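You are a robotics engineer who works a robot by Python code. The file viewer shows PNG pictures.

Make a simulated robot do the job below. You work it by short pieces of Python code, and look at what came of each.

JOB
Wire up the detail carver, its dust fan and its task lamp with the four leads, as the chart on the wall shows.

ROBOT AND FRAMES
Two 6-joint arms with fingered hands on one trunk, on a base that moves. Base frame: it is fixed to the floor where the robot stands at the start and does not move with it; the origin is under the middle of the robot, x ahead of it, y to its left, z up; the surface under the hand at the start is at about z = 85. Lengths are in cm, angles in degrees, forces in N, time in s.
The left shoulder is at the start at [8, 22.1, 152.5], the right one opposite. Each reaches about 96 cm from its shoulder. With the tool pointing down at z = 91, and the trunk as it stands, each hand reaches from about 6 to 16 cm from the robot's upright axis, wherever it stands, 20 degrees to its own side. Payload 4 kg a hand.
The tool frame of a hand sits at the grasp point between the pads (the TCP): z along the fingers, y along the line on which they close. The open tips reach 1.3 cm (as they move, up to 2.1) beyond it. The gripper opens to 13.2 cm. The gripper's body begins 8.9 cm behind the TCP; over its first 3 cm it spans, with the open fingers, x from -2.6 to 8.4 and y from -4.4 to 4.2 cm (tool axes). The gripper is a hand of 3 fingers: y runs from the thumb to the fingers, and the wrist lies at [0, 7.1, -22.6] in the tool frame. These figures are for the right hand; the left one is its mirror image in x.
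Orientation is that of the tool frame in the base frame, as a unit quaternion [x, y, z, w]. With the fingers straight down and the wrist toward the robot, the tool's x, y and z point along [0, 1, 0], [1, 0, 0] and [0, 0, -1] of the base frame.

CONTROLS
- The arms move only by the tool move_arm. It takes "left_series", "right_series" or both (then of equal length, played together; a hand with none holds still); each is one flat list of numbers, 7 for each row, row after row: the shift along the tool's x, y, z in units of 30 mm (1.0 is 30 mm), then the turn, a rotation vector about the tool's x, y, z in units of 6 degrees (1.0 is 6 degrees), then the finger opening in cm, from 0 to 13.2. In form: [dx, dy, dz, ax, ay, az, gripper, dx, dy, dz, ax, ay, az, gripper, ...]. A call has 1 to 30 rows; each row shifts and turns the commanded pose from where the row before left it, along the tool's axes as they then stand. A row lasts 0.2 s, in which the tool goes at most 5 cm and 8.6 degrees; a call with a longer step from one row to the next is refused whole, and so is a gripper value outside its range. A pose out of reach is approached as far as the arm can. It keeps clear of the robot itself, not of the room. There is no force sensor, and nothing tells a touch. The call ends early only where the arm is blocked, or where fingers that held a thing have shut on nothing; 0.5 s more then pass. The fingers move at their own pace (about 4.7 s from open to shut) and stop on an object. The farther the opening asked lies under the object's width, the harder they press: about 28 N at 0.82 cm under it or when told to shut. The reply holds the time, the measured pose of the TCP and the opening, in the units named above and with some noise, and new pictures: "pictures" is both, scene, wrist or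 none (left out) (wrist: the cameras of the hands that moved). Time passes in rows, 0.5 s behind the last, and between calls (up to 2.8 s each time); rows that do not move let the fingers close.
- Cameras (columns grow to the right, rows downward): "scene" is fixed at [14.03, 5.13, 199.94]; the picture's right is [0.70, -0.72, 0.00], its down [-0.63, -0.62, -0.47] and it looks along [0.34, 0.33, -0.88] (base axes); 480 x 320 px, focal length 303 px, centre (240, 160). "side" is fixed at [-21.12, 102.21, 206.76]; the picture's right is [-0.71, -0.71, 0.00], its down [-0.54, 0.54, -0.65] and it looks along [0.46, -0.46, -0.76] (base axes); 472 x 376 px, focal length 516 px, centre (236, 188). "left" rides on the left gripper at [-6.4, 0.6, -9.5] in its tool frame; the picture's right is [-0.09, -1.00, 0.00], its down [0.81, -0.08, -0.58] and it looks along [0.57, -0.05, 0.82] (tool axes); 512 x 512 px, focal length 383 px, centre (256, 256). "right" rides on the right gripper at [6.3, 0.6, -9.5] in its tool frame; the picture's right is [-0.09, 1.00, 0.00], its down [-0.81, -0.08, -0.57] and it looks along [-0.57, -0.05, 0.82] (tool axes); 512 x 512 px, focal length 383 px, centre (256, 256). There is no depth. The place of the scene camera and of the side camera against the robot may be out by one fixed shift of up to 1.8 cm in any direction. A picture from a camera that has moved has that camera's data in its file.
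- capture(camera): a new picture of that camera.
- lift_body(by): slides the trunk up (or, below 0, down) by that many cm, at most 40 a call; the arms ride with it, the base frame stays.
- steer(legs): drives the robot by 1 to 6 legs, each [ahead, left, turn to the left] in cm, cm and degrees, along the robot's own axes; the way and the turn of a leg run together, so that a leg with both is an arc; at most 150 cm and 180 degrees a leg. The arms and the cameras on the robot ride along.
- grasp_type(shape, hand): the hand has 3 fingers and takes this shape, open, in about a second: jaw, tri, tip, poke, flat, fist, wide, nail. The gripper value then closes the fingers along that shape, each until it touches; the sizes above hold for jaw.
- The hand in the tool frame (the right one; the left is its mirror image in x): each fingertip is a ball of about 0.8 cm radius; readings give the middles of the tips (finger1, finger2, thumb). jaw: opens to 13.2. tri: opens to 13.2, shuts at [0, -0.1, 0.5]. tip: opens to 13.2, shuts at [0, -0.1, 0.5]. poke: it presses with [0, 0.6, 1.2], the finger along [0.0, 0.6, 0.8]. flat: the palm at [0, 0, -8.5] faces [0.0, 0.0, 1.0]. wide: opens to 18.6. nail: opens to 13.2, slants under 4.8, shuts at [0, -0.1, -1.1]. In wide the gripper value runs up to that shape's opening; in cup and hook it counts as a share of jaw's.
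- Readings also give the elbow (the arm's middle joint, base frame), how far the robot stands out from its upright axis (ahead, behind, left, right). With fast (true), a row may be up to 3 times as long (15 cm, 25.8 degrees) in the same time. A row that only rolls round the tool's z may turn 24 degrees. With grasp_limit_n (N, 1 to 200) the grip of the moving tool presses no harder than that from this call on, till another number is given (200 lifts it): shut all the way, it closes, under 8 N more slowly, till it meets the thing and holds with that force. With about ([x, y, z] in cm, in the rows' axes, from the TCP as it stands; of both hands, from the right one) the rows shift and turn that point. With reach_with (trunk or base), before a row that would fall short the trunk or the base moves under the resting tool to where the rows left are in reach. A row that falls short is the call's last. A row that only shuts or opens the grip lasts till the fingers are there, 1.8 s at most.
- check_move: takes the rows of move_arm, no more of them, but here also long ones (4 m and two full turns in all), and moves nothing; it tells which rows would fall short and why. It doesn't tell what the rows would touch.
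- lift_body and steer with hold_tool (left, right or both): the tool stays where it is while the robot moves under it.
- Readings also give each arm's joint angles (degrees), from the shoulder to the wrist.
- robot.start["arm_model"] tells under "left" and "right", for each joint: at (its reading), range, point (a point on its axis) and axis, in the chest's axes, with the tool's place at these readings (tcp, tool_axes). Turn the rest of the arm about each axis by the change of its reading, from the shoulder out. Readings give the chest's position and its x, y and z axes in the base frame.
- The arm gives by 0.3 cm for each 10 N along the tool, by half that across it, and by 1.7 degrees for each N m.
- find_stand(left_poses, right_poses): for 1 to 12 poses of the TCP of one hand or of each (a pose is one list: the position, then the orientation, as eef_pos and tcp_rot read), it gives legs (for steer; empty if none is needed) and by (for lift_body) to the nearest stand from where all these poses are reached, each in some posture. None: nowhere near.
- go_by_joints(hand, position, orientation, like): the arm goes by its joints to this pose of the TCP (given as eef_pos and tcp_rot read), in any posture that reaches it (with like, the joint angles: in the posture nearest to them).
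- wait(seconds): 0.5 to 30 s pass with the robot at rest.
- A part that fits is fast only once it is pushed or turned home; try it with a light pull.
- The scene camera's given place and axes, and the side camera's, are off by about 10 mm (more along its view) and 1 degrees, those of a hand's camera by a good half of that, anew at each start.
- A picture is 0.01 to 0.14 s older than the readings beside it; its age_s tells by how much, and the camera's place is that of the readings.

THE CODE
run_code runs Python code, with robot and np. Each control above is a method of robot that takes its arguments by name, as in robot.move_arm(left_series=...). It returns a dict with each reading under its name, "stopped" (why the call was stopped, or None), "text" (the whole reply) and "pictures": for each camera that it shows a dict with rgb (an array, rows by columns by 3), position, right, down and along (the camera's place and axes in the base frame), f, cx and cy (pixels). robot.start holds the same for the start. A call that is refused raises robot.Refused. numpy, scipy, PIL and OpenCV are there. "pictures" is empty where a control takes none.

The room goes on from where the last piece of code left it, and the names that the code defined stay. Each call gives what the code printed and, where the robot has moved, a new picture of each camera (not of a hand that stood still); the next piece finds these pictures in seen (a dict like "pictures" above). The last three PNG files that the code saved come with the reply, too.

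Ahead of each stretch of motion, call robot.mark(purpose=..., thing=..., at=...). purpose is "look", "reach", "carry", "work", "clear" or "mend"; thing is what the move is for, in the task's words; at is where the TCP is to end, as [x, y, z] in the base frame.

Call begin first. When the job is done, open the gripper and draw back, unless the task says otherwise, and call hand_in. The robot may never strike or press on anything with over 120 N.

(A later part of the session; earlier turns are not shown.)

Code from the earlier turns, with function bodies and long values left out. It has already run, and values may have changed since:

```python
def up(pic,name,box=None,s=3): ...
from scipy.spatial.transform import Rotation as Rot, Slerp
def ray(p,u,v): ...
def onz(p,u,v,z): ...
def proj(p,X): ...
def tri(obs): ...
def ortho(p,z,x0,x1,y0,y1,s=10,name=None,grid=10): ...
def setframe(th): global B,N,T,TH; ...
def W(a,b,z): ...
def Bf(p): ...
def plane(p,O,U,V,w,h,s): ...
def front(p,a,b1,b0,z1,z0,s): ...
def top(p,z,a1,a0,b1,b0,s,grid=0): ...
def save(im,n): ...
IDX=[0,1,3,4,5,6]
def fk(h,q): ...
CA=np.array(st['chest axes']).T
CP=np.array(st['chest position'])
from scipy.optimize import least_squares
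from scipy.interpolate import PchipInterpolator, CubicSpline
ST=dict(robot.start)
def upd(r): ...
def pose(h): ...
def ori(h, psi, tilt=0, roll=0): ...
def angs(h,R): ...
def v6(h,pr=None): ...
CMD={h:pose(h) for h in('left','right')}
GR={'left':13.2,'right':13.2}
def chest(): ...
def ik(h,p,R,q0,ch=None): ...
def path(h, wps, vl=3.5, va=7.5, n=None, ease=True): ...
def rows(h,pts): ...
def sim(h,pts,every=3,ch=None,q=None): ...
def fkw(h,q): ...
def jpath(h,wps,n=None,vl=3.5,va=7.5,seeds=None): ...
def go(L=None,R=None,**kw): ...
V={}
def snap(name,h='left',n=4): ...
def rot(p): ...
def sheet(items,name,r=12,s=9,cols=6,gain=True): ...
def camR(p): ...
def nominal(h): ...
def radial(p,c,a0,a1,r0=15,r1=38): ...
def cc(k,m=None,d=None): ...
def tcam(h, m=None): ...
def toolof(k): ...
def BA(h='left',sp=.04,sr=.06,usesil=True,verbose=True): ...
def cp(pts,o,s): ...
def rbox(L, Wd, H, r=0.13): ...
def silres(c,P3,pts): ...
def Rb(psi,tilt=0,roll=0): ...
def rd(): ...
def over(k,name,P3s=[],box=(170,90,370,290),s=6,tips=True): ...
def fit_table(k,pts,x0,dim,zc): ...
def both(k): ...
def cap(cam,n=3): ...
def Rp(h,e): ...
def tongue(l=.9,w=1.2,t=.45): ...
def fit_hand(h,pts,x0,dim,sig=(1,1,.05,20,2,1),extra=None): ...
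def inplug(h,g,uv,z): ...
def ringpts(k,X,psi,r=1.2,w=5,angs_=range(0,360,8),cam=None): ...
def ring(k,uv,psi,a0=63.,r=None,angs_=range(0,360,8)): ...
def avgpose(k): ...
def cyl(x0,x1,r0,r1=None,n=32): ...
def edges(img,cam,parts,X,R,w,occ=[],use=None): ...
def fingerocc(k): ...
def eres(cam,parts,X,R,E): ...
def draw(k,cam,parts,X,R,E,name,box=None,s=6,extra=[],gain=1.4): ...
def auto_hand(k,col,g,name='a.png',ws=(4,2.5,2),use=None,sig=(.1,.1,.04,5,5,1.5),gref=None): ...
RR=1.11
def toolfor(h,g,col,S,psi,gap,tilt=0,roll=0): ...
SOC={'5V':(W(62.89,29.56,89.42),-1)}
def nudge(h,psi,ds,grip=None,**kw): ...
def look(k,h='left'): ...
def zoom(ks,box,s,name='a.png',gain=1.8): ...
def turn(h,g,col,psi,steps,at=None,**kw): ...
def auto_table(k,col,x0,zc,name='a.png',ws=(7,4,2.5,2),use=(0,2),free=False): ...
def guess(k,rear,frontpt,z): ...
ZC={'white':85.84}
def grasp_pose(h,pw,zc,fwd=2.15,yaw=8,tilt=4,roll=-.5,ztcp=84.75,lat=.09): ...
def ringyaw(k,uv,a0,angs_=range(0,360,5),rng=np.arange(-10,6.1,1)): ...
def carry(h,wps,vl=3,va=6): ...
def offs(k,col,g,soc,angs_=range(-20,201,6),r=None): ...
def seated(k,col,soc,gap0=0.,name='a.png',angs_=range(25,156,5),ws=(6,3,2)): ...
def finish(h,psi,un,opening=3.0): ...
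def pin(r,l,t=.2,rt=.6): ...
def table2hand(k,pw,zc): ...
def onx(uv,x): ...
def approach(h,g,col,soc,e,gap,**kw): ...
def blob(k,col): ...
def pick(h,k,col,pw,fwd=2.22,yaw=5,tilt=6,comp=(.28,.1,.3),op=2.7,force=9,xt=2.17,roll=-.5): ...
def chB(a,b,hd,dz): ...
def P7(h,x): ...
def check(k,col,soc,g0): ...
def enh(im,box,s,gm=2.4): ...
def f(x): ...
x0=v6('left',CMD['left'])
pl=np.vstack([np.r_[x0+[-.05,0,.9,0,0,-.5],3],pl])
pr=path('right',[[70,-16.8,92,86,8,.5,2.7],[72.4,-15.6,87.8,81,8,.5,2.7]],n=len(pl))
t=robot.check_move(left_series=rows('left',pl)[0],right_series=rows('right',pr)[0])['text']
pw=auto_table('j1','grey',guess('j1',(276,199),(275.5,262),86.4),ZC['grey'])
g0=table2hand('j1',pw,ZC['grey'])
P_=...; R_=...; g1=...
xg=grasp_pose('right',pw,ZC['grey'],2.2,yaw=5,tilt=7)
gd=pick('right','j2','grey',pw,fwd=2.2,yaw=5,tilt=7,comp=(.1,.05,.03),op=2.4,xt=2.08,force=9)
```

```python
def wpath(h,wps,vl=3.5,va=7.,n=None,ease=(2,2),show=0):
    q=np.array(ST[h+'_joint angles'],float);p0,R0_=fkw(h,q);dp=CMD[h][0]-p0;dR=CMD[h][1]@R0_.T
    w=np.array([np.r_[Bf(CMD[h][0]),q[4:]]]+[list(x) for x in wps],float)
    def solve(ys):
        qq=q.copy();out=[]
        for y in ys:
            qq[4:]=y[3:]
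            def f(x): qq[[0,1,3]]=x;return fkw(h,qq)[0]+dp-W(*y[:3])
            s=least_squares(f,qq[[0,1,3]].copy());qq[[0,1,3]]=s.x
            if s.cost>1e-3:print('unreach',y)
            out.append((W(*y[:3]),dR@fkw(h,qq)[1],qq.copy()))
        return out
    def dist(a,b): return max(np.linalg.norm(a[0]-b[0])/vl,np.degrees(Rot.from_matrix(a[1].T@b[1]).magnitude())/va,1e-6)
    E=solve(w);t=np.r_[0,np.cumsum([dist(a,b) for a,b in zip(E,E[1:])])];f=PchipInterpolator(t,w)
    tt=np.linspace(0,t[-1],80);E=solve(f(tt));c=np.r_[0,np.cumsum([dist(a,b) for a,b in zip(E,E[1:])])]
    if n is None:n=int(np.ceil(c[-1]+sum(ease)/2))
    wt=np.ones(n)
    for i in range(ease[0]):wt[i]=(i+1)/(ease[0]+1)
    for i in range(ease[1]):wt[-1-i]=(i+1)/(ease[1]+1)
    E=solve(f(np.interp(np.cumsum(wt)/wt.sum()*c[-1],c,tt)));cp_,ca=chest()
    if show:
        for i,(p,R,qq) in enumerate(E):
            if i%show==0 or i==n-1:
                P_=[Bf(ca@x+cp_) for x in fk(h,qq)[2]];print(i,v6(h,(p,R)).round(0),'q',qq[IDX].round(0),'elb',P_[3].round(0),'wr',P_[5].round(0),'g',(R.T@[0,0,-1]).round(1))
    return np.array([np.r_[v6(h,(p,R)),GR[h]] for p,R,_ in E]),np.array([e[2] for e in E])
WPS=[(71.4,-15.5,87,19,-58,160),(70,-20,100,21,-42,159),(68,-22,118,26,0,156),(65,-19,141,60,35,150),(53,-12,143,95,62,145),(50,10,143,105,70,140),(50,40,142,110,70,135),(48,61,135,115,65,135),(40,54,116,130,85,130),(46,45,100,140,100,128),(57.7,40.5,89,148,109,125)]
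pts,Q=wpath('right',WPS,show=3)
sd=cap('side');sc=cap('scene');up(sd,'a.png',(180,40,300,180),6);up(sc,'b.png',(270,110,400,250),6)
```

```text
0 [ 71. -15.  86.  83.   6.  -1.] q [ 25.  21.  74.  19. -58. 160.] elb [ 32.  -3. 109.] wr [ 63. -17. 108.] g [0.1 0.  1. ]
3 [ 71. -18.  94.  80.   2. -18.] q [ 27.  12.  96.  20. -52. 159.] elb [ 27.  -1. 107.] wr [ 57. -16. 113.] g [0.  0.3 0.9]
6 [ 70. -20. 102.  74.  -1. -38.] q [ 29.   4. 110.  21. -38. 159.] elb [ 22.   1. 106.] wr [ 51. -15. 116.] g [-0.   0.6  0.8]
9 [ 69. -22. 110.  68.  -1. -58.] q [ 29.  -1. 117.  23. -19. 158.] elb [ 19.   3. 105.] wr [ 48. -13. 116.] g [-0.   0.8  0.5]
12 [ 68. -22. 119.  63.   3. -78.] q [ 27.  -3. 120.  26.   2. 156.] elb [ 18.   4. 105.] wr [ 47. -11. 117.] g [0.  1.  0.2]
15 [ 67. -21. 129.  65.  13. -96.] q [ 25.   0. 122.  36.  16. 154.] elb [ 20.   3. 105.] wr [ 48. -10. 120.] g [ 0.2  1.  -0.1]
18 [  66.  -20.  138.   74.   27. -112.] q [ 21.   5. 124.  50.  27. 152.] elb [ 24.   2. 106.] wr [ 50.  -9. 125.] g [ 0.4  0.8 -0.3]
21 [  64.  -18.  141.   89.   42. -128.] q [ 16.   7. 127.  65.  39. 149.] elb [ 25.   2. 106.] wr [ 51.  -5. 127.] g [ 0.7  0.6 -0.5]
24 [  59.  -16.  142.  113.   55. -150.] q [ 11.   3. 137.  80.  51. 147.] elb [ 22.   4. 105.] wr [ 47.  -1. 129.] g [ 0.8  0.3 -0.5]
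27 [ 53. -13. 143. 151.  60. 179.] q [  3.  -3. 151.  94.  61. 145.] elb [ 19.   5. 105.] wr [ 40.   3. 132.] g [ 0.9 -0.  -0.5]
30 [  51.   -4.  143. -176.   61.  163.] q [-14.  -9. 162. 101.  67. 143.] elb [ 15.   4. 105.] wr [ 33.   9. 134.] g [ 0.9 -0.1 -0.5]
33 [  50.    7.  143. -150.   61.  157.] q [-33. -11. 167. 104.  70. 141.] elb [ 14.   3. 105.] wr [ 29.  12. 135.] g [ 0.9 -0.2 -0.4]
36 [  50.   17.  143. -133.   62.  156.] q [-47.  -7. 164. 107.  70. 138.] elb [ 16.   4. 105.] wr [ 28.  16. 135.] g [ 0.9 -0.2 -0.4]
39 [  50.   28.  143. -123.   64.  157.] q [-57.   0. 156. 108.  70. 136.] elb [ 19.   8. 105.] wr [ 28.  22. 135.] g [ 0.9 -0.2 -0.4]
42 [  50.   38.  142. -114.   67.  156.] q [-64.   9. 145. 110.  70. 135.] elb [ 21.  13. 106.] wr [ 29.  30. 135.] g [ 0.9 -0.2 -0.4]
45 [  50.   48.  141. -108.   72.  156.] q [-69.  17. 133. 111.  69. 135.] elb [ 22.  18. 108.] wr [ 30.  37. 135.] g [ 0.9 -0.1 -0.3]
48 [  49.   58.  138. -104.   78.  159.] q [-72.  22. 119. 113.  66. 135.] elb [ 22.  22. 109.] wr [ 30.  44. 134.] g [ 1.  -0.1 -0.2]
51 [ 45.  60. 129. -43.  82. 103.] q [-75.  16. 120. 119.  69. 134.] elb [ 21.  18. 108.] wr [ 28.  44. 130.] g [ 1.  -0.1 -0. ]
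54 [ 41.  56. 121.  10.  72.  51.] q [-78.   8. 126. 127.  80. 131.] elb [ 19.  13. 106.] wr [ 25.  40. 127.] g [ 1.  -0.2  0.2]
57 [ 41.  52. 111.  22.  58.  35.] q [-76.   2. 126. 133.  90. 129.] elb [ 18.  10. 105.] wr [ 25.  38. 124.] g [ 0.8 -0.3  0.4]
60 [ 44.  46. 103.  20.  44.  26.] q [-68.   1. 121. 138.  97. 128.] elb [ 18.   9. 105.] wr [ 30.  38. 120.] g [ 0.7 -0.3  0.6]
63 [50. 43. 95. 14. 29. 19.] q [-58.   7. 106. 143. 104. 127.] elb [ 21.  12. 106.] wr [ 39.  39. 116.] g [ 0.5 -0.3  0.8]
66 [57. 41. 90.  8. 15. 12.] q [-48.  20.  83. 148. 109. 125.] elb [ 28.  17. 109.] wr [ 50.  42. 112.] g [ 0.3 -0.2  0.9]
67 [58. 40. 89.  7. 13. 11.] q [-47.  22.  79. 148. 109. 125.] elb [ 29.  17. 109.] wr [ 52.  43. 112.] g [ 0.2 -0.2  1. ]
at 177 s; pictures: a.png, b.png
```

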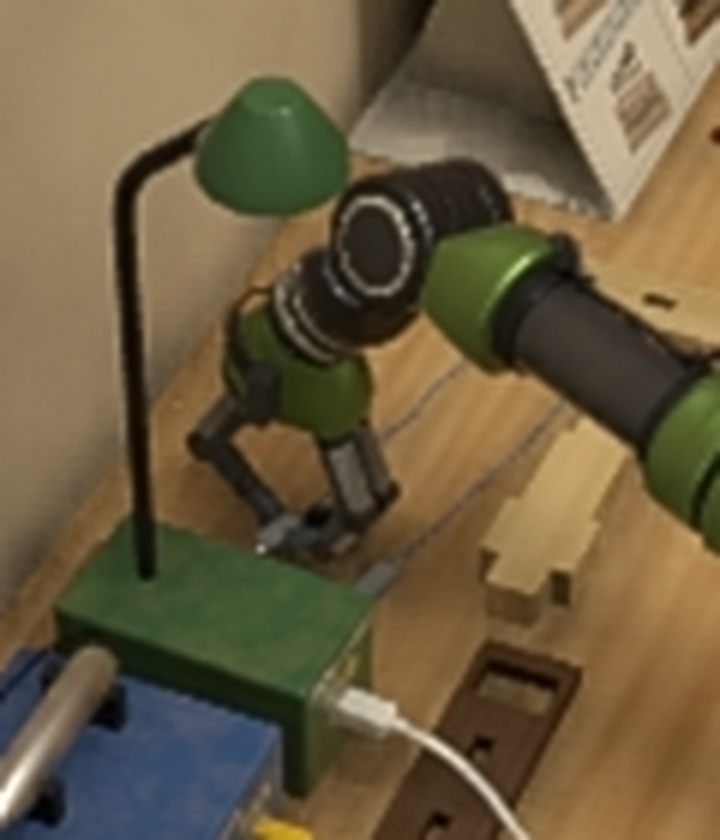

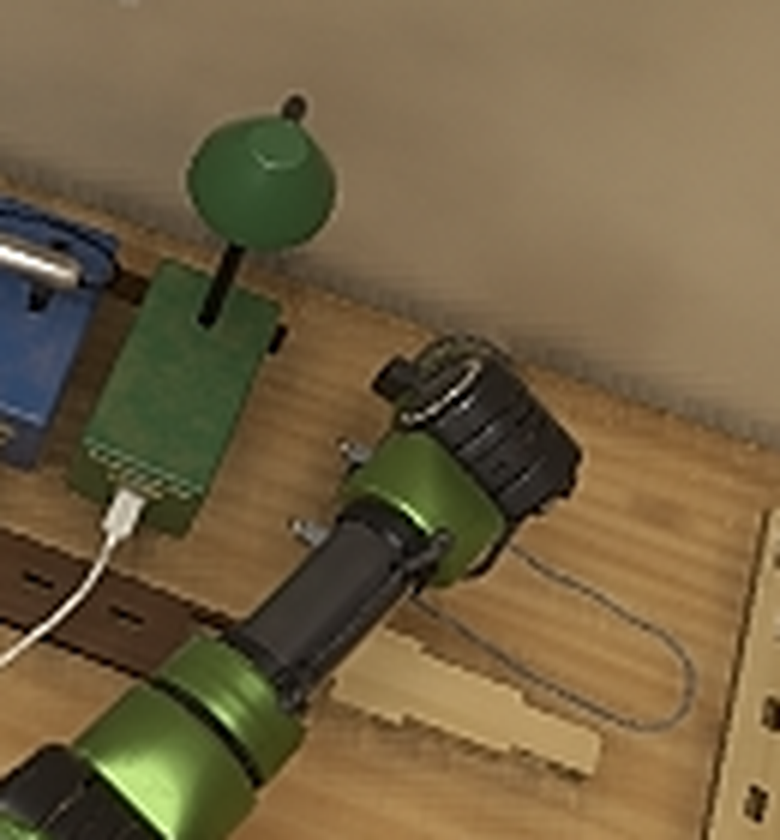

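```python
from scipy.sparse import lil_matrix
def segd(p,a,b):
    t=np.clip((p-a)@(b-a)/((b-a)@(b-a)),0,1);return np.linalg.norm(p-a-t*(b-a))
def kin(q6):
    q=np.zeros(7);q[IDX]=q6;p,R,P_=fk('right',q);return Bf(CA@p+CP),CA@R,[Bf(CA@x+CP) for x in P_]
CP,CA=chest()
PP=np.array([(71.4,-15.5,87),(70.5,-18,95),(69.5,-20,104),(68.5,-21,114),(67.5,-21,124),(66.5,-19.5,134),(64,-17,142),(58,-12,144),(55,-3,144),(54,8,144),(53,20,144),(52,32,144),(50.5,44,143.5),(49,55,141),(48,61,135),(44,58,126),(41,54,117),(41,50,109),(45,45.5,101),(52,42,94),(57.7,40.5,89)],float)
q0=np.array(ST['right_joint angles'])[IDX]
qe=ik('right',W(*PP[-1]),ori('right',7,6,6),[-47,30,0,60,146,110,126])[0][IDX];print(qe)
qs=ik('right',W(*PP[0]),CMD['right'][1],ST['right_joint angles'])[0][IDX]
Q0=np.array([Q[np.argmin(np.linalg.norm(pts[:,:3]-p,axis=1))][IDX] for p in PP]);Q0[:,2]=np.minimum(Q0[:,2],138)
lo=np.array([-95,-20,10,-158,-110,-166]);hi=np.array([95,110,139,158,110,166])
LS=np.array([16.5,49.2,142.6]);LE=np.array([21,52,105.]);LW=np.array([42,77,117.])
def res(x):
    Qk=np.vstack([qs,x.reshape(-1,6),qe]);K=[kin(q) for q in Qk];r=[]
    for i in range(1,len(Qk)-1):
        p,R,P_=K[i];gv=R.T@[0,0,-1];w=P_[5];mid=(w+p)/2
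        r+=[(p-PP[i])*[2,1,3],np.maximum(Qk[i]-hi,0)*2,np.maximum(lo-Qk[i],0)*2,[max(-.1-gv[2],0)*30,max(-gv[0],0)*30,max(-.3-gv[1],0)*30,max(22-segd(w,LS,LE),0)*2,max(17-segd(w,LE,LW),0)*2,max(33-w[0],0)*2,max(16-segd(np.array([67,-2,121.]),w,p),0)*2],
            np.degrees(Rot.from_matrix(K[i-1][1].T@R).as_rotvec())*.1,np.degrees(Rot.from_matrix(R.T@K[i+1][1]).as_rotvec())*.1,(Qk[i+1]-2*Qk[i]+Qk[i-1])*.15,(Qk[i]-Qk[i-1])*.04]
    return np.concatenate(r)
nk=len(PP)-2;m=len(res(Q0[1:-1].ravel()))//nk;S_=lil_matrix((nk*m,nk*6))
for i in range(nk):S_[i*m:(i+1)*m,max(0,i-1)*6:min(nk,i+2)*6]=1
s=least_squares(res,Q0[1:-1].ravel(),jac_sparsity=S_,max_nfev=120);print(s.cost)
QK=np.vstack([qs,s.x.reshape(-1,6),qe]);Rl=None
for q in QK:
    p,R,P_=kin(q);print(p.round(0),np.round(angs('right',R)),'q',q.round(0),'elb',P_[3].round(0),'wr',P_[5].round(0),'g',(R.T@[0,0,-1]).round(1),'' if Rl is None else round(np.degrees(Rot.from_matrix(Rl.T@R).magnitude())));Rl=R
```

```text
[-46.88  27.87  69.6  148.04 113.36 122.68]
138.22364815014578
[ 71. -16.  87.] [82.  7.  1.] q [ 25.  23.  74.  18. -61. 161.] elb [ 33.  -3. 109.] wr [ 64. -17. 109.] g [ 0.1 -0.   1. ] 
[ 71. -18.  95.] [ 82.   7. -29.] q [ 31.   8.  97.  36. -43. 149.] elb [ 24.  -0. 106.] wr [ 53. -18. 111.] g [0.1 0.5 0.9] 30
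[ 69. -20. 104.] [ 77.   5. -52.] q [ 33.  -0. 109.  52. -26. 136.] elb [ 20.   3. 105.] wr [ 48. -16. 112.] g [0.1 0.8 0.6] 23
[ 68. -21. 114.] [ 70.   5. -70.] q [ 30.  -4. 117.  67.  -9. 122.] elb [ 18.   4. 105.] wr [ 46. -13. 115.] g [0.1 0.9 0.3] 20
[ 68. -21. 124.] [ 62.   9. -83.] q [ 24.  -2. 123.  77.   9. 108.] elb [ 19.   4. 105.] wr [ 47.  -9. 120.] g [0.2 1.  0.1] 17
[ 67. -20. 134.] [ 54.  15. -93.] q [ 16.   5. 128.  82.  25.  95.] elb [ 23.   3. 106.] wr [ 50.  -5. 126.] g [ 0.3  1.  -0. ] 15
[ 64. -17. 142.] [ 46.  23. -98.] q [  6.  13. 132.  80.  41.  83.] elb [ 29.   3. 107.] wr [ 51.   1. 133.] g [ 0.4  0.9 -0.1] 13
[ 58. -12. 144.] [ 38.  30. -97.] q [ -7.  14. 138.  71.  55.  76.] elb [ 29.   6. 107.] wr [ 49.   8. 135.] g [ 0.5  0.9 -0.1] 10
[ 55.  -3. 144.] [ 39.  33. -96.] q [-24.  14. 139.  60.  63.  72.] elb [ 28.  10. 107.] wr [ 46.  17. 136.] g [ 0.5  0.8 -0.1] 3
[ 54.   8. 144.] [ 52.  33. -97.] q [-42.  14. 139.  55.  65.  72.] elb [ 26.  13. 107.] wr [ 40.  26. 136.] g [ 0.5  0.8 -0.1] 13
[ 53.  20. 144.] [ 75.  30. -98.] q [-57.  13. 139.  60.  60.  73.] elb [ 23.  15. 107.] wr [ 34.  31. 135.] g [ 0.5  0.9 -0.1] 22
[ 53.  33. 144.] [104.  27. -99.] q [-62.  12. 139.  78.  48.  77.] elb [ 22.  15. 107.] wr [ 32.  32. 135.] g [ 0.5  0.9 -0.1] 29
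[ 51.  45. 144.] [135.  32. -98.] q [-62.  14. 137. 105.  36.  80.] elb [ 23.  16. 107.] wr [ 32.  33. 135.] g [ 0.5  0.8 -0.1] 32
[ 49.  54. 141.] [156.  42. -95.] q [-61.  17. 129. 130.  32.  82.] elb [ 24.  18. 108.] wr [ 35.  37. 134.] g [ 0.7  0.7 -0.1] 26
[ 48.  60. 135.] [162.  57. -85.] q [-60.  18. 123. 148.  36.  83.] elb [ 24.  18. 108.] wr [ 37.  39. 132.] g [0.8 0.5 0. ] 20
[ 44.  58. 126.] [141.  70. -56.] q [-61.   9. 127. 158.  46.  85.] elb [ 22.  13. 106.] wr [ 35.  36. 128.] g [0.9 0.3 0.2] 18
[ 42.  54. 117.] [90. 67. -6.] q [-62.   2. 130. 158.  60.  90.] elb [ 19.   9. 105.] wr [ 32.  34. 125.] g [0.9 0.  0.4] 18
[ 41.  50. 109.] [61. 53. 18.] q [-61.  -0. 128. 158.  77.  95.] elb [ 19.   8. 105.] wr [ 33.  33. 123.] g [ 0.8 -0.2  0.6] 20
[ 45.  46. 101.] [44. 36. 22.] q [-57.   2. 120. 154.  91. 102.] elb [ 20.   9. 105.] wr [ 36.  35. 120.] g [ 0.6 -0.3  0.8] 23
[52. 43. 94.] [26. 20. 17.] q [-51.  12. 100. 150. 102. 110.] elb [ 24.  13. 107.] wr [ 45.  39. 116.] g [ 0.3 -0.3  0.9] 25
[58. 40. 89.] [7. 6. 6.] q [-47.  28.  70. 148. 113. 123.] elb [ 31.  20. 111.] wr [ 55.  45. 112.] g [ 0.1 -0.1  1. ] 28
at 177 s; pictures: none, as the robot has not moved
```

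```python
for dz in(0,2,3,4,5,6):
    out=[]
    for x_ in([55,41.5,91.5,12,10,4],[58.3,40.5,88.8,7,6,1],[60,40.5,88.4,7,5,1],[62.2,40.5,88.3,7,5,1],[61,40.5,91,7,5,1]):
        q,e_,_=ik('right',W(*x_[:3]),ori('right',*x_[3:]),[-47,30,0,60,146,110,126],(CP+[0,0,dz],CA));out.append((q[3].round(),q[5].round(),round(e_,1)))
    print(dz,np.array(out).tolist())
tc=tcam('right')
for uv in((210,265),(130,305),(60,340),(10,365)):
    o,d=ray(tc,*uv);print('axis',(o-d*o[0]/d[0]).round(2))
for uv in((205,237),(125,272),(60,296),(0,325)):
    o,d=ray(tc,*uv);print('edge',(o-d*o[0]/d[0]).round(2))
X,uv,e_,n=ring('a1',(207,221),-1,63.1,RR);print(Bf(X),e_,Bf(onz(cc('a1'),*uv,89.38)))
```

```text
0 [[79.0, 115.0, 0.5], [63.0, 114.0, 0.0], [57.0, 112.0, 0.0], [51.0, 109.0, 0.0], [60.0, 114.0, 0.0]]
2 [[76.0, 113.0, 0.0], [59.0, 111.0, 0.0], [53.0, 109.0, 0.0], [46.0, 105.0, 0.0], [56.0, 111.0, 0.0]]
3 [[74.0, 112.0, 0.0], [57.0, 110.0, 0.0], [51.0, 107.0, 0.0], [44.0, 103.0, 0.0], [54.0, 110.0, 0.0]]
4 [[73.0, 111.0, 0.0], [55.0, 108.0, 0.0], [48.0, 105.0, 0.0], [40.0, 101.0, 0.0], [52.0, 108.0, 0.0]]
5 [[71.0, 109.0, 0.0], [53.0, 106.0, 0.0], [46.0, 103.0, 0.0], [37.0, 99.0, 0.0], [49.0, 107.0, 0.0]]
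6 [[69.0, 108.0, 0.0], [50.0, 105.0, 0.0], [42.0, 101.0, 0.0], [33.0, 97.0, 0.0], [47.0, 105.0, 0.0]]
axis [ 0.   -1.2  -0.94]
axis [ 0.   -3.06 -2.42]
axis [ 0.   -4.39 -3.48]
axis [ 0.   -5.21 -4.13]
edge [ 0.   -1.53  0.59]
edge [ 0.   -3.61 -0.98]
edge [ 0.   -5.11 -1.86]
edge [ 0.   -6.19 -2.83]
[63.07 40.63 89.29] 0.006621573763342825 [63.   40.62 89.38]
at 177 s; pictures: none, as the robot has not moved
```

```python
SOC['12V']=(W(63.1,40.58,89.34),-1);SOC['FPOW']=(W(63.25,61.55,89.32),-2.2)
robot.mark(purpose='carry',thing='grey lead, to the power pack 12 V socket',at=[float(v) for v in W(58.3,40.6,88.8)])
r=robot.lift_body(by=4);upd(r);print(r['stopped'],ST['chest position'],ST['right_grip_width'])
look('j3','right');CMD['left']=pose('left');CMD['right']=toolof('j3')
g=auto_hand('j3','grey',gd,ws=(6,3,2),sig=(.2,.2,.06,6,6,3))
CP,CA=chest();LS[2]+=4;LE[2]+=4;LW[2]+=4
x=toolfor('right',g*[1,1,1,1,1,0],'grey',SOC['12V'][0]+[0,0,.5],-1,2.0,roll=2);print(x)
PP=np.array([Bf(CMD['right'][0]),(70.5,-18,96),(69.5,-20,104),(68.5,-21,114),(67.5,-21,124),(66.5,-19.5,134),(64,-17,142),(58,-12,144),(54.5,-3,144),(53.5,8,144),(53,20,144),(52,32,144),(50.5,44,143.5),(49.5,55,141),(49,61,135),(45,58,126),(42,54,117),(42,50,109),(45.5,45.5,101),(52,42,94),x[:3]],float)
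qs=np.array(ST['right_joint angles'])[IDX];qe=ik('right',W(*x[:3]),ori('right',*x[3:]),[-47,30,0,60,146,110,126])[0][IDX]
hi[3]=154
s=least_squares(res,QK[1:-1].ravel(),jac_sparsity=S_,max_nfev=120);print(s.cost)
QK=np.vstack([qs,s.x.reshape(-1,6),qe]);Rl=None
for q in QK:
    p,R,P_=kin(q);print(p.round(0),np.round(angs('right',R)),'q',q.round(0),'elb',P_[3].round(0),'wr',P_[5].round(0),'g',(R.T@[0,0,-1]).round(1),'' if Rl is None else round(np.degrees(Rot.from_matrix(Rl.T@R).magnitude())));Rl=R
```

```text
None [-1.2, 28.53, 146.49] 0.78
j3 avg [ 71.69 -15.13  88.69  82.11   6.93   0.76] minus cmd [ 0.22  0.21  3.97 -0.15 -0.07  0.26]
inhand [-2.12 -0.34 -0.75 -8.09 -6.76 -4.2 ] tip [-3.04 -0.47 -0.64] n 92 med 0.17
[58.12 40.74 88.84  6.91  6.97  1.04]
135.01860766571244
[ 71. -15.  89.] [82.  7.  1.] q [ 25.  22.  71.  19. -57. 160.] elb [ 33.  -3. 113.] wr [ 64. -17. 111.] g [ 0.1 -0.   1. ] 
[ 71. -18.  96.] [ 81.   6. -27.] q [ 30.   8.  93.  35. -41. 150.] elb [ 25.   0. 110.] wr [ 54. -17. 113.] g [0.1 0.5 0.9] 28
[ 69. -20. 104.] [ 76.   5. -48.] q [ 32.  -1. 105.  49. -25. 138.] elb [ 20.   3. 109.] wr [ 48. -15. 114.] g [0.1 0.7 0.7] 22
[ 68. -21. 114.] [ 69.   5. -66.] q [ 30.  -4. 114.  61.  -8. 126.] elb [ 18.   4. 109.] wr [ 47. -13. 117.] g [0.1 0.9 0.4] 20
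[ 68. -21. 124.] [ 61.   8. -80.] q [ 24.  -4. 121.  71.   8. 113.] elb [ 18.   4. 109.] wr [ 47.  -9. 121.] g [0.1 1.  0.2] 17
[ 67. -20. 134.] [ 53.  13. -91.] q [ 16.   1. 126.  76.  24. 101.] elb [ 21.   3. 109.] wr [ 49.  -5. 127.] g [ 0.2  1.  -0. ] 15
[ 64. -17. 142.] [ 46.  21. -97.] q [  6.   7. 131.  75.  40.  91.] elb [ 25.   4. 110.] wr [ 51.   1. 133.] g [ 0.4  0.9 -0.1] 13
[ 58. -12. 144.] [ 38.  27. -97.] q [ -6.   7. 137.  67.  55.  82.] elb [ 25.   6. 110.] wr [ 48.   8. 135.] g [ 0.5  0.9 -0.1] 10
[ 55.  -3. 144.] [ 40.  30. -97.] q [-24.   6. 139.  57.  65.  78.] elb [ 24.   8. 110.] wr [ 45.  17. 136.] g [ 0.5  0.9 -0.1] 3
[ 54.   8. 144.] [ 54.  30. -97.] q [-43.   6. 139.  53.  67.  77.] elb [ 22.  10. 110.] wr [ 39.  25. 135.] g [ 0.5  0.9 -0.1] 14
[ 53.  20. 144.] [ 77.  27. -98.] q [-56.   5. 139.  59.  61.  79.] elb [ 21.  10. 109.] wr [ 34.  30. 135.] g [ 0.5  0.9 -0.1] 23
[ 53.  32. 144.] [106.  24. -98.] q [-61.   5. 139.  74.  46.  85.] elb [ 20.  11. 109.] wr [ 32.  31. 135.] g [ 0.4  0.9 -0.1] 29
[ 51.  45. 144.] [134.  28. -97.] q [-61.   8. 136.  97.  32.  89.] elb [ 21.  12. 110.] wr [ 32.  33. 135.] g [ 0.5  0.9 -0.1] 30
[ 50.  55. 141.] [154.  38. -94.] q [-61.  13. 126. 120.  26.  90.] elb [ 23.  15. 111.] wr [ 35.  37. 134.] g [ 0.6  0.8 -0.1] 24
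[ 49.  60. 135.] [161.  53. -86.] q [-60.  14. 119. 139.  27.  89.] elb [ 23.  16. 111.] wr [ 37.  39. 132.] g [0.8 0.6 0. ] 19
[ 45.  58. 126.] [147.  66. -65.] q [-60.   5. 122. 150.  35.  90.] elb [ 20.  11. 109.] wr [ 35.  36. 127.] g [0.9 0.4 0.2] 18
[ 42.  54. 117.] [ 99.  68. -15.] q [-62.  -2. 125. 154.  50.  93.] elb [ 18.   7. 109.] wr [ 33.  34. 124.] g [0.9 0.1 0.4] 19
[ 42.  50. 109.] [65. 54. 13.] q [-62.  -4. 124. 154.  67.  98.] elb [ 18.   6. 109.] wr [ 33.  33. 123.] g [ 0.8 -0.1  0.6] 21
[ 46.  46. 101.] [46. 36. 17.] q [-59.  -0. 115. 150.  85. 105.] elb [ 19.   8. 109.] wr [ 36.  36. 120.] g [ 0.6 -0.2  0.8] 24
[52. 43. 94.] [27. 21. 13.] q [-53.  12.  94. 146.  98. 114.] elb [ 24.  14. 111.] wr [ 44.  41. 116.] g [ 0.4 -0.2  0.9] 26
[58. 41. 89.] [7. 7. 1.] q [-49.  31.  56. 146. 108. 129.] elb [ 32.  22. 116.] wr [ 55.  47. 111.] g [ 0.1 -0.   1. ] 29
at 178 s; pictures: scene, right, left, side, a.png
```

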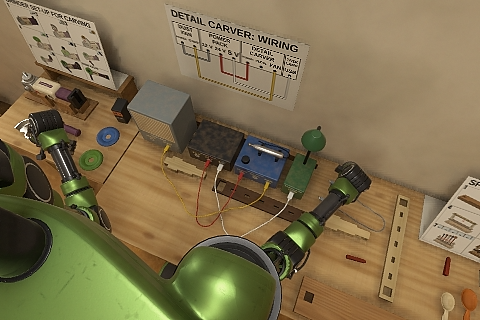

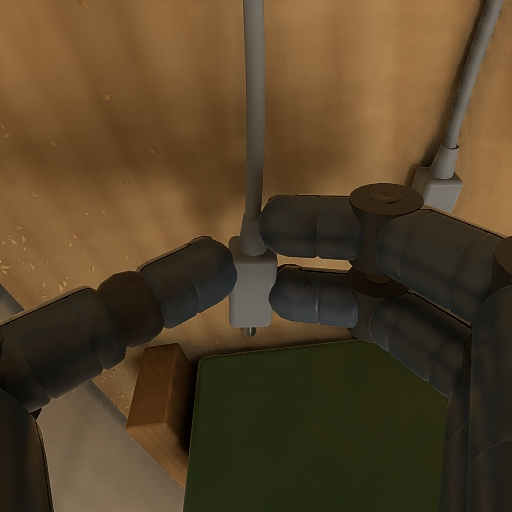

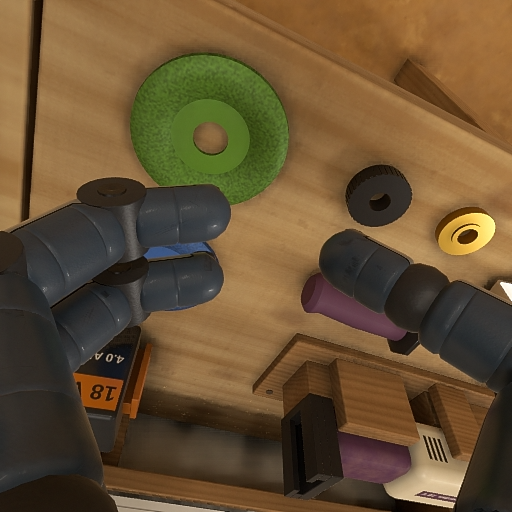

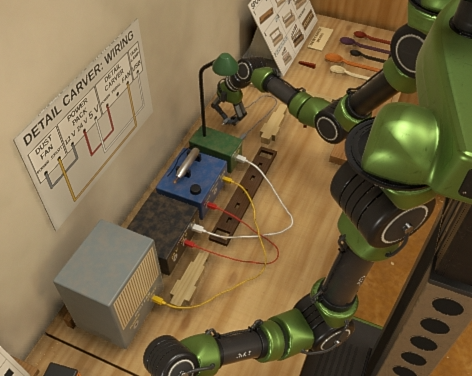

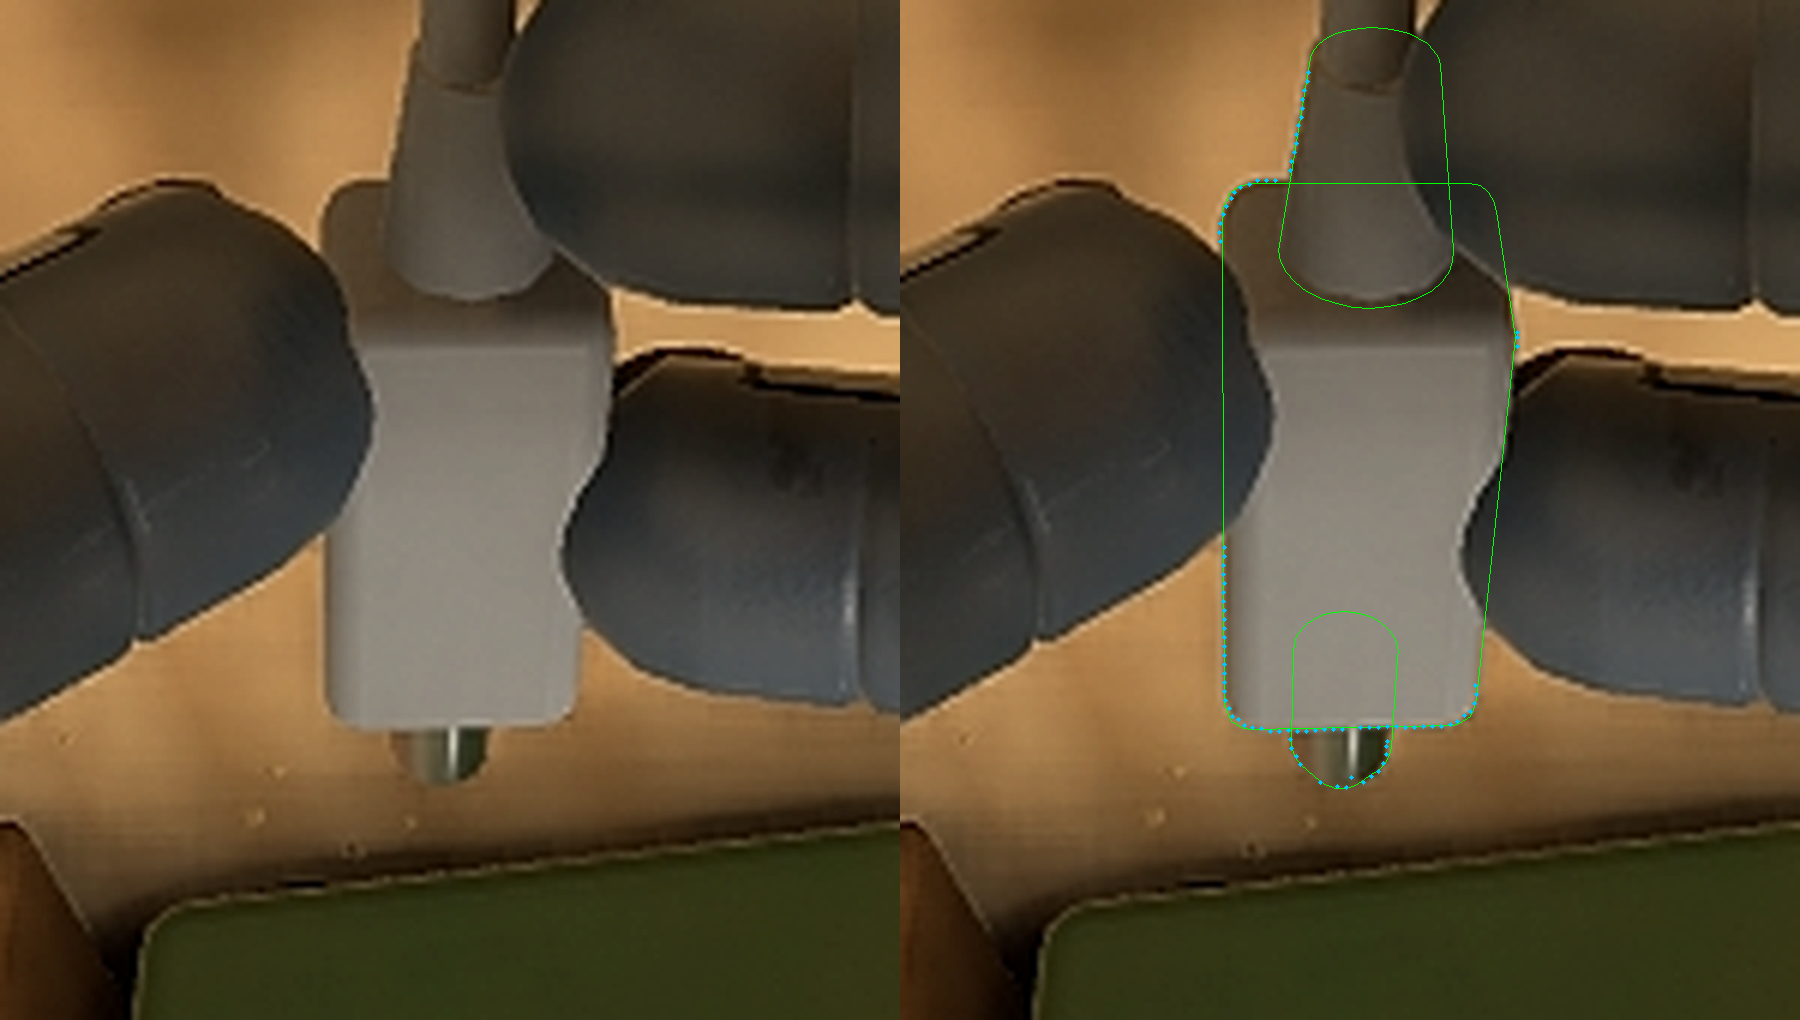

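```python
from scipy.interpolate import CubicSpline
def qpath(QK,vl=3.5,va=7.,ease=(2,2),n=None,keep=1.):
    h='right';K=[kin(q) for q in QK];dp=Bf(CMD[h][0])-K[0][0];dr=Rot.from_matrix(CMD[h][1]@K[0][1].T).as_rotvec()
    def dist(a,b): return max(np.linalg.norm(a[0]-b[0])/vl,np.degrees(Rot.from_matrix(a[1].T@b[1]).magnitude())/va,1e-6)
    t=np.arange(len(QK));f=CubicSpline(t,QK,bc_type='natural');tt=np.linspace(0,t[-1],300);E=[kin(q) for q in f(tt)];c=np.r_[0,np.cumsum([dist(a,b) for a,b in zip(E,E[1:])])]
    if n is None:n=int(np.ceil(c[-1]+sum(ease)/2))
    wt=np.ones(n)
    for i in range(ease[0]):wt[i]=(i+1)/(ease[0]+1)
    for i in range(ease[1]):wt[-1-i]=(i+1)/(ease[1]+1)
    u=np.cumsum(wt)/wt.sum();Qs=f(np.interp(u*c[-1],c,tt));out=[]
    for q,uu in zip(Qs,u):
        p,R,_=kin(q);k=1-(1-keep)*uu;out.append(np.r_[v6(h,(W(*(p+dp*k)),Rot.from_rotvec(dr*k).as_matrix()@R)),GR[h]])
    return np.array(out),Qs
pts,Qs=qpath(QK[:7],ease=(2,4));print(len(pts));print(np.c_[pts[:,:6],Qs].round(0))
rest=[np.r_[v6('right',(W(*kin(QK[i])[0]),kin(QK[i])[1])),0] for i in(8,10,12,14,16,18,20)]
print(robot.check_move(right_series=rows('right',pts)[0])['text'][:500])
print(robot.check_move(right_series=rows('right',np.vstack([pts,rest])[-30:])[0])['text'][:600])
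```

```text
22
[[ 72. -15.  89.  82.   7.  -1.  25.  21.  73.  20. -56. 160.]
 [ 72. -16.  90.  82.   7.  -6.  26.  19.  76.  23. -54. 158.]
 [ 72. -17.  91.  82.   7. -13.  28.  15.  82.  26. -50. 155.]
 [ 72. -17.  93.  81.   7. -19.  29.  12.  87.  30. -46. 153.]
 [ 71. -18.  96.  81.   6. -26.  30.   8.  92.  34. -42. 150.]
 [ 71. -19.  98.  80.   6. -33.  31.   5.  97.  38. -37. 147.]
 [ 70. -19. 100.  78.   5. -39.  32.   2. 101.  43. -32. 143.]
 [ 70. -19. 103.  77.   5. -45.  32.   0. 104.  47. -27. 139.]
 [ 70. -20. 106.  74.   4. -52.  32.  -2. 107.  52. -21. 135.]
 [ 69. -20. 109.  72.   4. -58.  31.  -3. 110.  56. -16. 131.]
 [ 69. -21. 113.  70.   4. -63.  30.  -4. 113.  60. -10. 127.]
 [ 69. -21. 116.  67.   5. -69.  29.  -5. 116.  64.  -5. 123.]
 [ 68. -21. 119.  64.   6. -74.  27.  -5. 118.  67.   1. 119.]
 [ 68. -21. 123.  62.   7. -78.  25.  -4. 120.  70.   6. 115.]
 [ 68. -21. 126.  59.   8. -82.  23.  -3. 122.  72.  12. 111.]
 [ 67. -20. 129.  57.  10. -86.  20.  -2. 124.  74.  17. 107.]
 [ 67. -20. 133.  54.  12. -89.  17.   0. 126.  76.  22. 103.]
 [ 66. -19. 136.  52.  14. -92.  14.   3. 127.  76.  28.  99.]
 [ 66. -18. 138.  50.  16. -94.  11.   4. 129.  76.  32.  96.]
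 [ 65. -17. 140.  48.  18. -96.   9.   6. 130.  75.  36.  93.]
 [ 65. -17. 141.  47.  20. -96.   7.   7. 131.  75.  39.  91.]
 [ 64. -16. 142.  46.  20. -97.   6.   7. 131.  75.  40.  91.]]
every row is in reach
right fingertips at the last pose, as now bent (base frame): [[64.3, 8.1, 140.3], [65.2, 10.2, 141.1], [63.9, 8.6, 142.9]]
every row is in reach
right fingertips at the last pose, as now bent (base frame): [[37.1, 59.6, 89.8], [39.2, 60.7, 90.0], [39.3, 58.0, 90.1]]
at 178 s; pictures: scene, side
```

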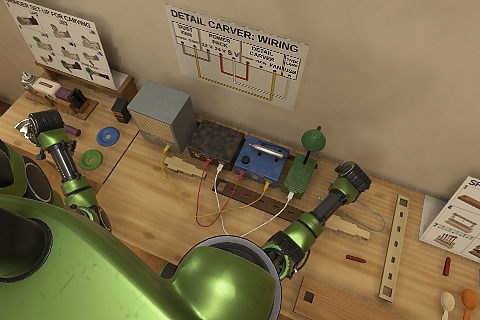

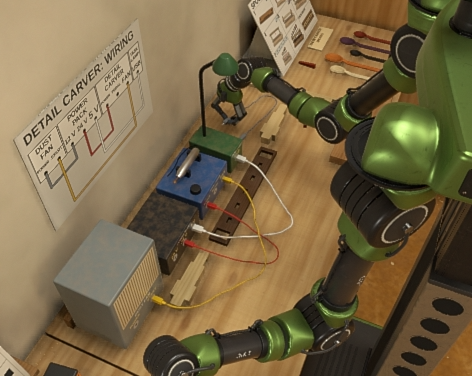

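```python
r=go(R=pts);look('j4','right');print(ST['clock'],ST['chest position'])
g=auto_hand('j4','grey',g,ws=(6,3,2),sig=(.2,.2,.06,6,6,3))
sd=cap('side');sc=cap('scene');up(sd,'b.png',(130,0,380,220),4);up(sc,'c.png',(250,60,480,280),4)
```

```text
right cmd [ 64.23 -16.39 141.86  45.91  20.38 -96.78] meas [ 68.   -21.14 119.51  64.49   5.88 -73.5 ] grip 0.79 q [ 28.2  -4.8 118.3  74.2  -0.3 112.4] 
  tips [[1.13, 1.09, -1.06], [-1.2, 1.02, -0.99], [0.0, -1.35, -1.31]]
STOP None clock: 182.1
left_eef_pos: [7.78, 93.94, 98.95]
left_tcp_rot: [0.939, 0.34, 0.049, -0.017]
left_grip_width: 2.72
left_shape: nail
left_fingertips: [[-1.19, 2.07, -1.07], [1.11, 2.21, -1.12], [-0.01, -2.21, -1.28]]
left_joint angles: [48.6, 1.9, 0.0, 115.6, -31.0, -90.2, -126.0]
left_elbow: [-0.75, 56.68, 109.2]
right_eef_pos: [71.0, 5.5, 119.51]
right_tcp_rot: [-0.524, 0.605, -0.408, 0.438]
right_grip_width: 0.79
right_shape: nail
right_fingertips: [[1.13, 1.09, -1.06], [-1.2, 1.02, -0.99], [0.0, -1.35, -1.31]]
right_joint angles: [28.2, -4.8, 0.0, 118.3, 74.2, -0.3, 112.4]
right_elbow: [14.34, 10.61, 108.75]
right hand out of reach, approached as far as the arm can: row 14 (row 14: the arm can't take that pose from this posture; short by 3.2 cm and 6.0 degrees)
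right joints allow a turn about the tool's z of: [140.0, -360.0]
trunk travel left (down, up): [-71.8, 12.2]
robot x, y, heading: [-1.56, 28.44, 21.6]
stands out: [59.8, 29.0, 65.0, 51.4]
chest position: [-1.54, 28.61, 146.51]
chest axes: [[0.9306, 0.366, -0.0015], [-0.366, 0.9306, -0.0003], [0.0013, 0.0008, 1.0]]
j4 avg [ 68.01 -21.17 119.43  64.47   5.85 -73.48] minus cmd [  3.78  -4.79 -22.42  18.56 -14.53  23.3 ]
182.1 [-1.54, 28.61, 146.51]
inhand [-2.12 -0.34 -0.76 -8.14 -6.23 -4.25] tip [-3.05 -0.47 -0.65] n 96 med 0.24
at 182 s; pictures: scene, right, side, a.png, b.png, c.png
```

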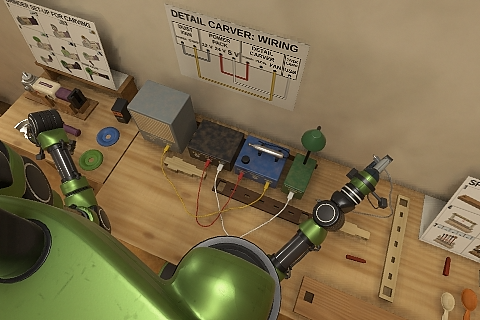

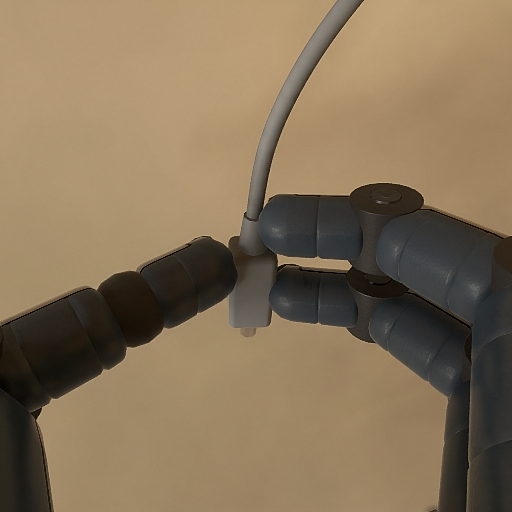

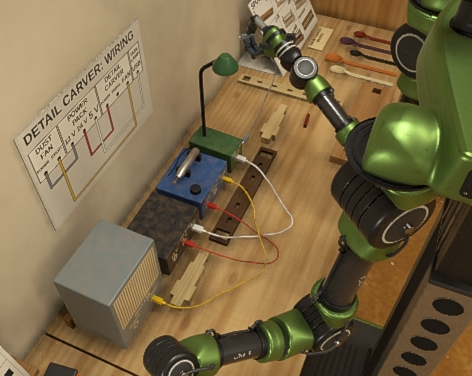

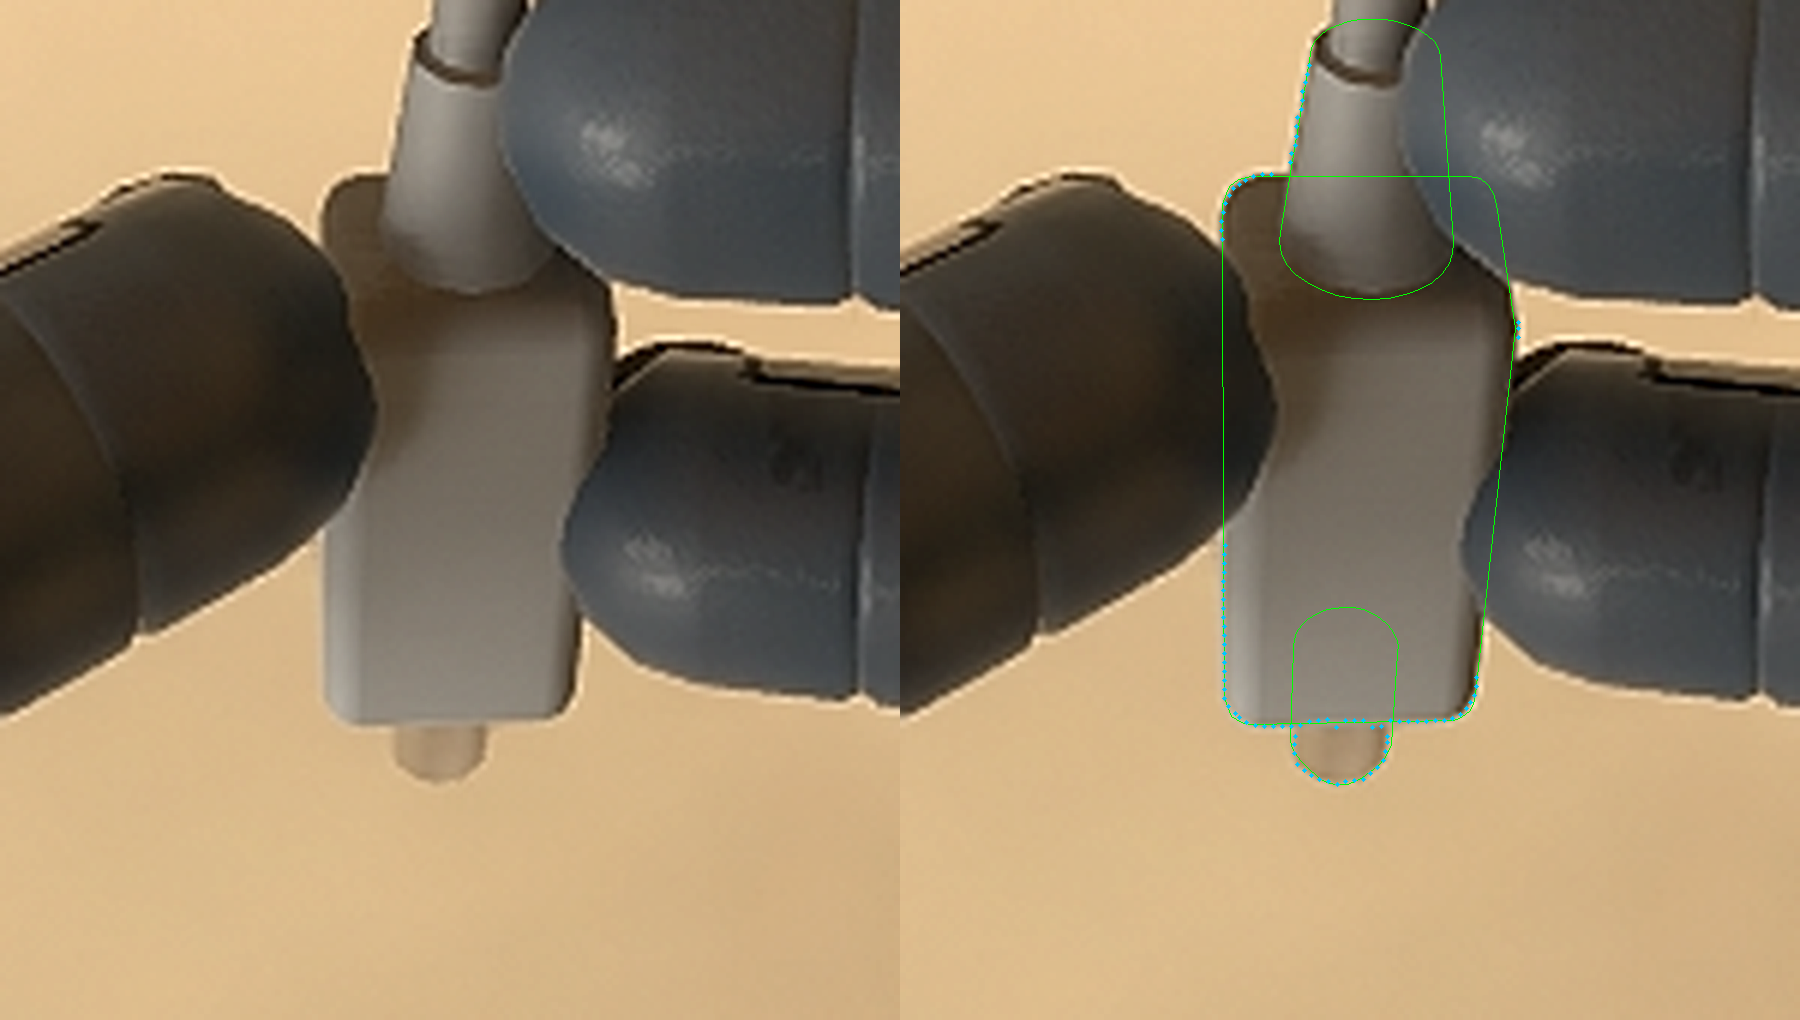

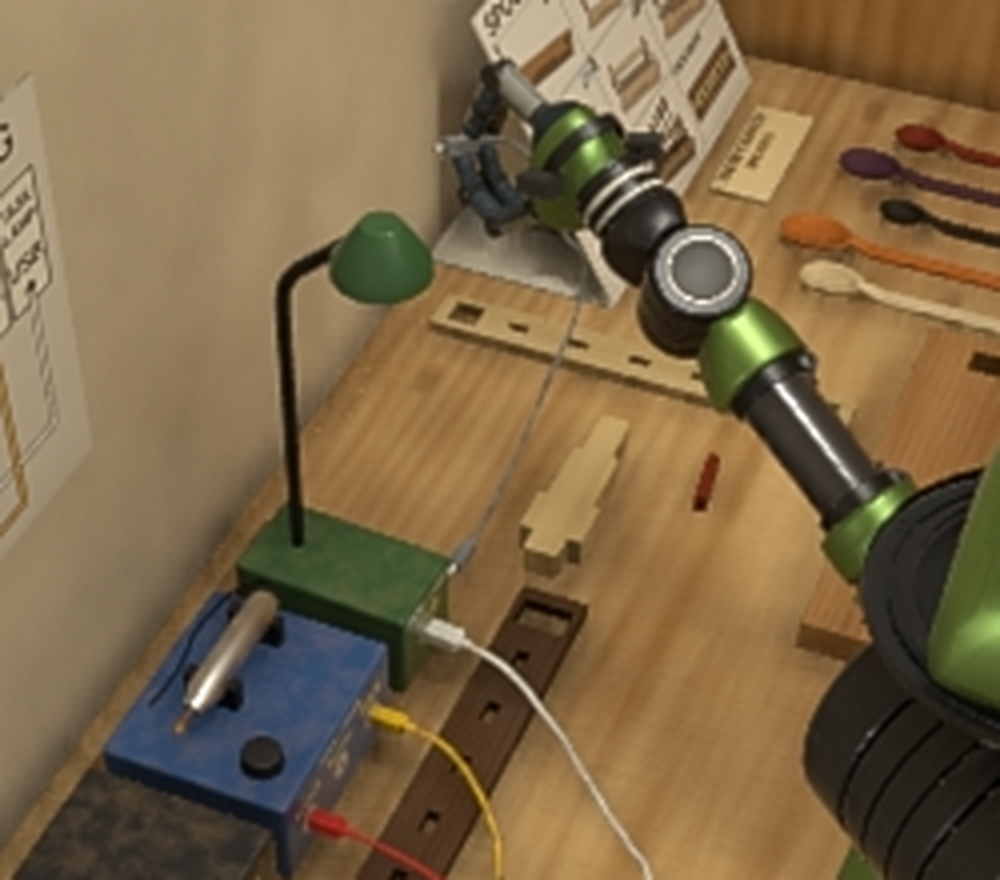

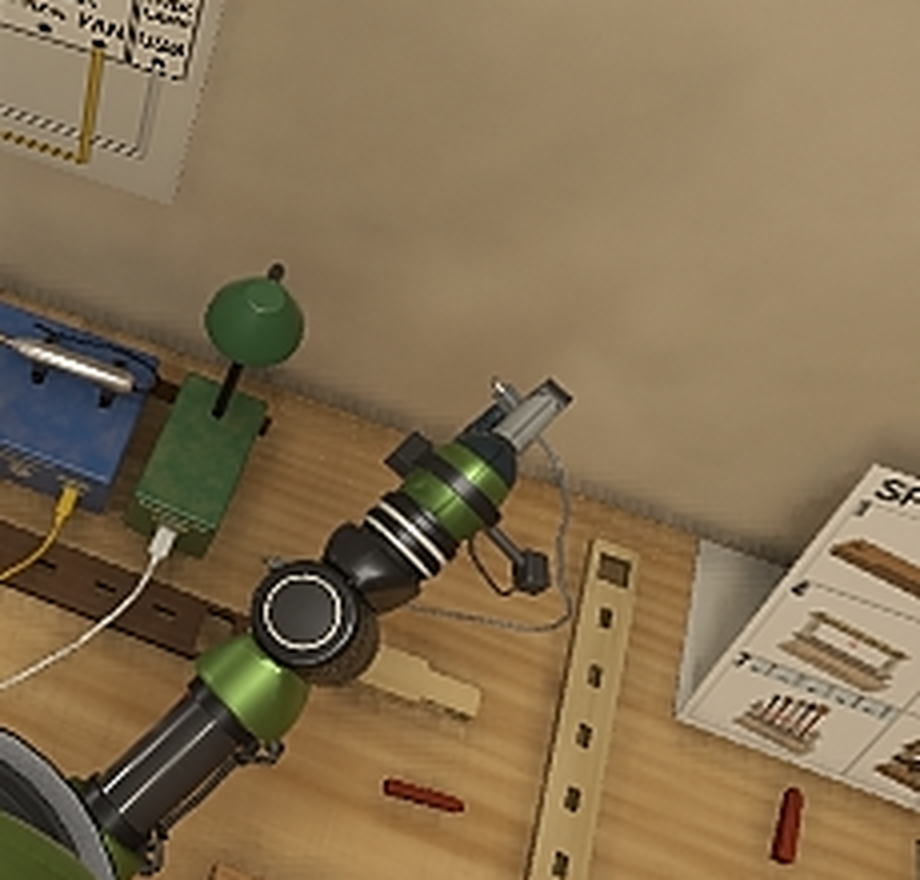

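```python
qt=np.array([22,-2.5,122.5,75,14,108.]);p,R,_=kin(qt);print(p)
like=np.zeros(7);like[IDX]=qt
r=robot.go_by_joints(hand='right',position=[float(v) for v in W(*p)],orientation=[float(v) for v in Rot.from_matrix(R).as_quat()],like=[float(v) for v in like]);upd(r);print(r['stopped'],ST['clock'],ST['right_joint angles'],v6('right'),ST['right_grip_width'],ST['chest position'])
CMD['right']=pose('right')
```

```text
[ 67.32 -21.09 126.93]
None 183.4 [22.8, -2.6, 0.0, 122.8, 76.4, 13.3, 107.1] [ 67.24 -21.17 127.    57.7    9.78 -82.79] 0.79 [-1.54, 28.61, 146.51]
at 183 s; pictures: scene, right, side
```

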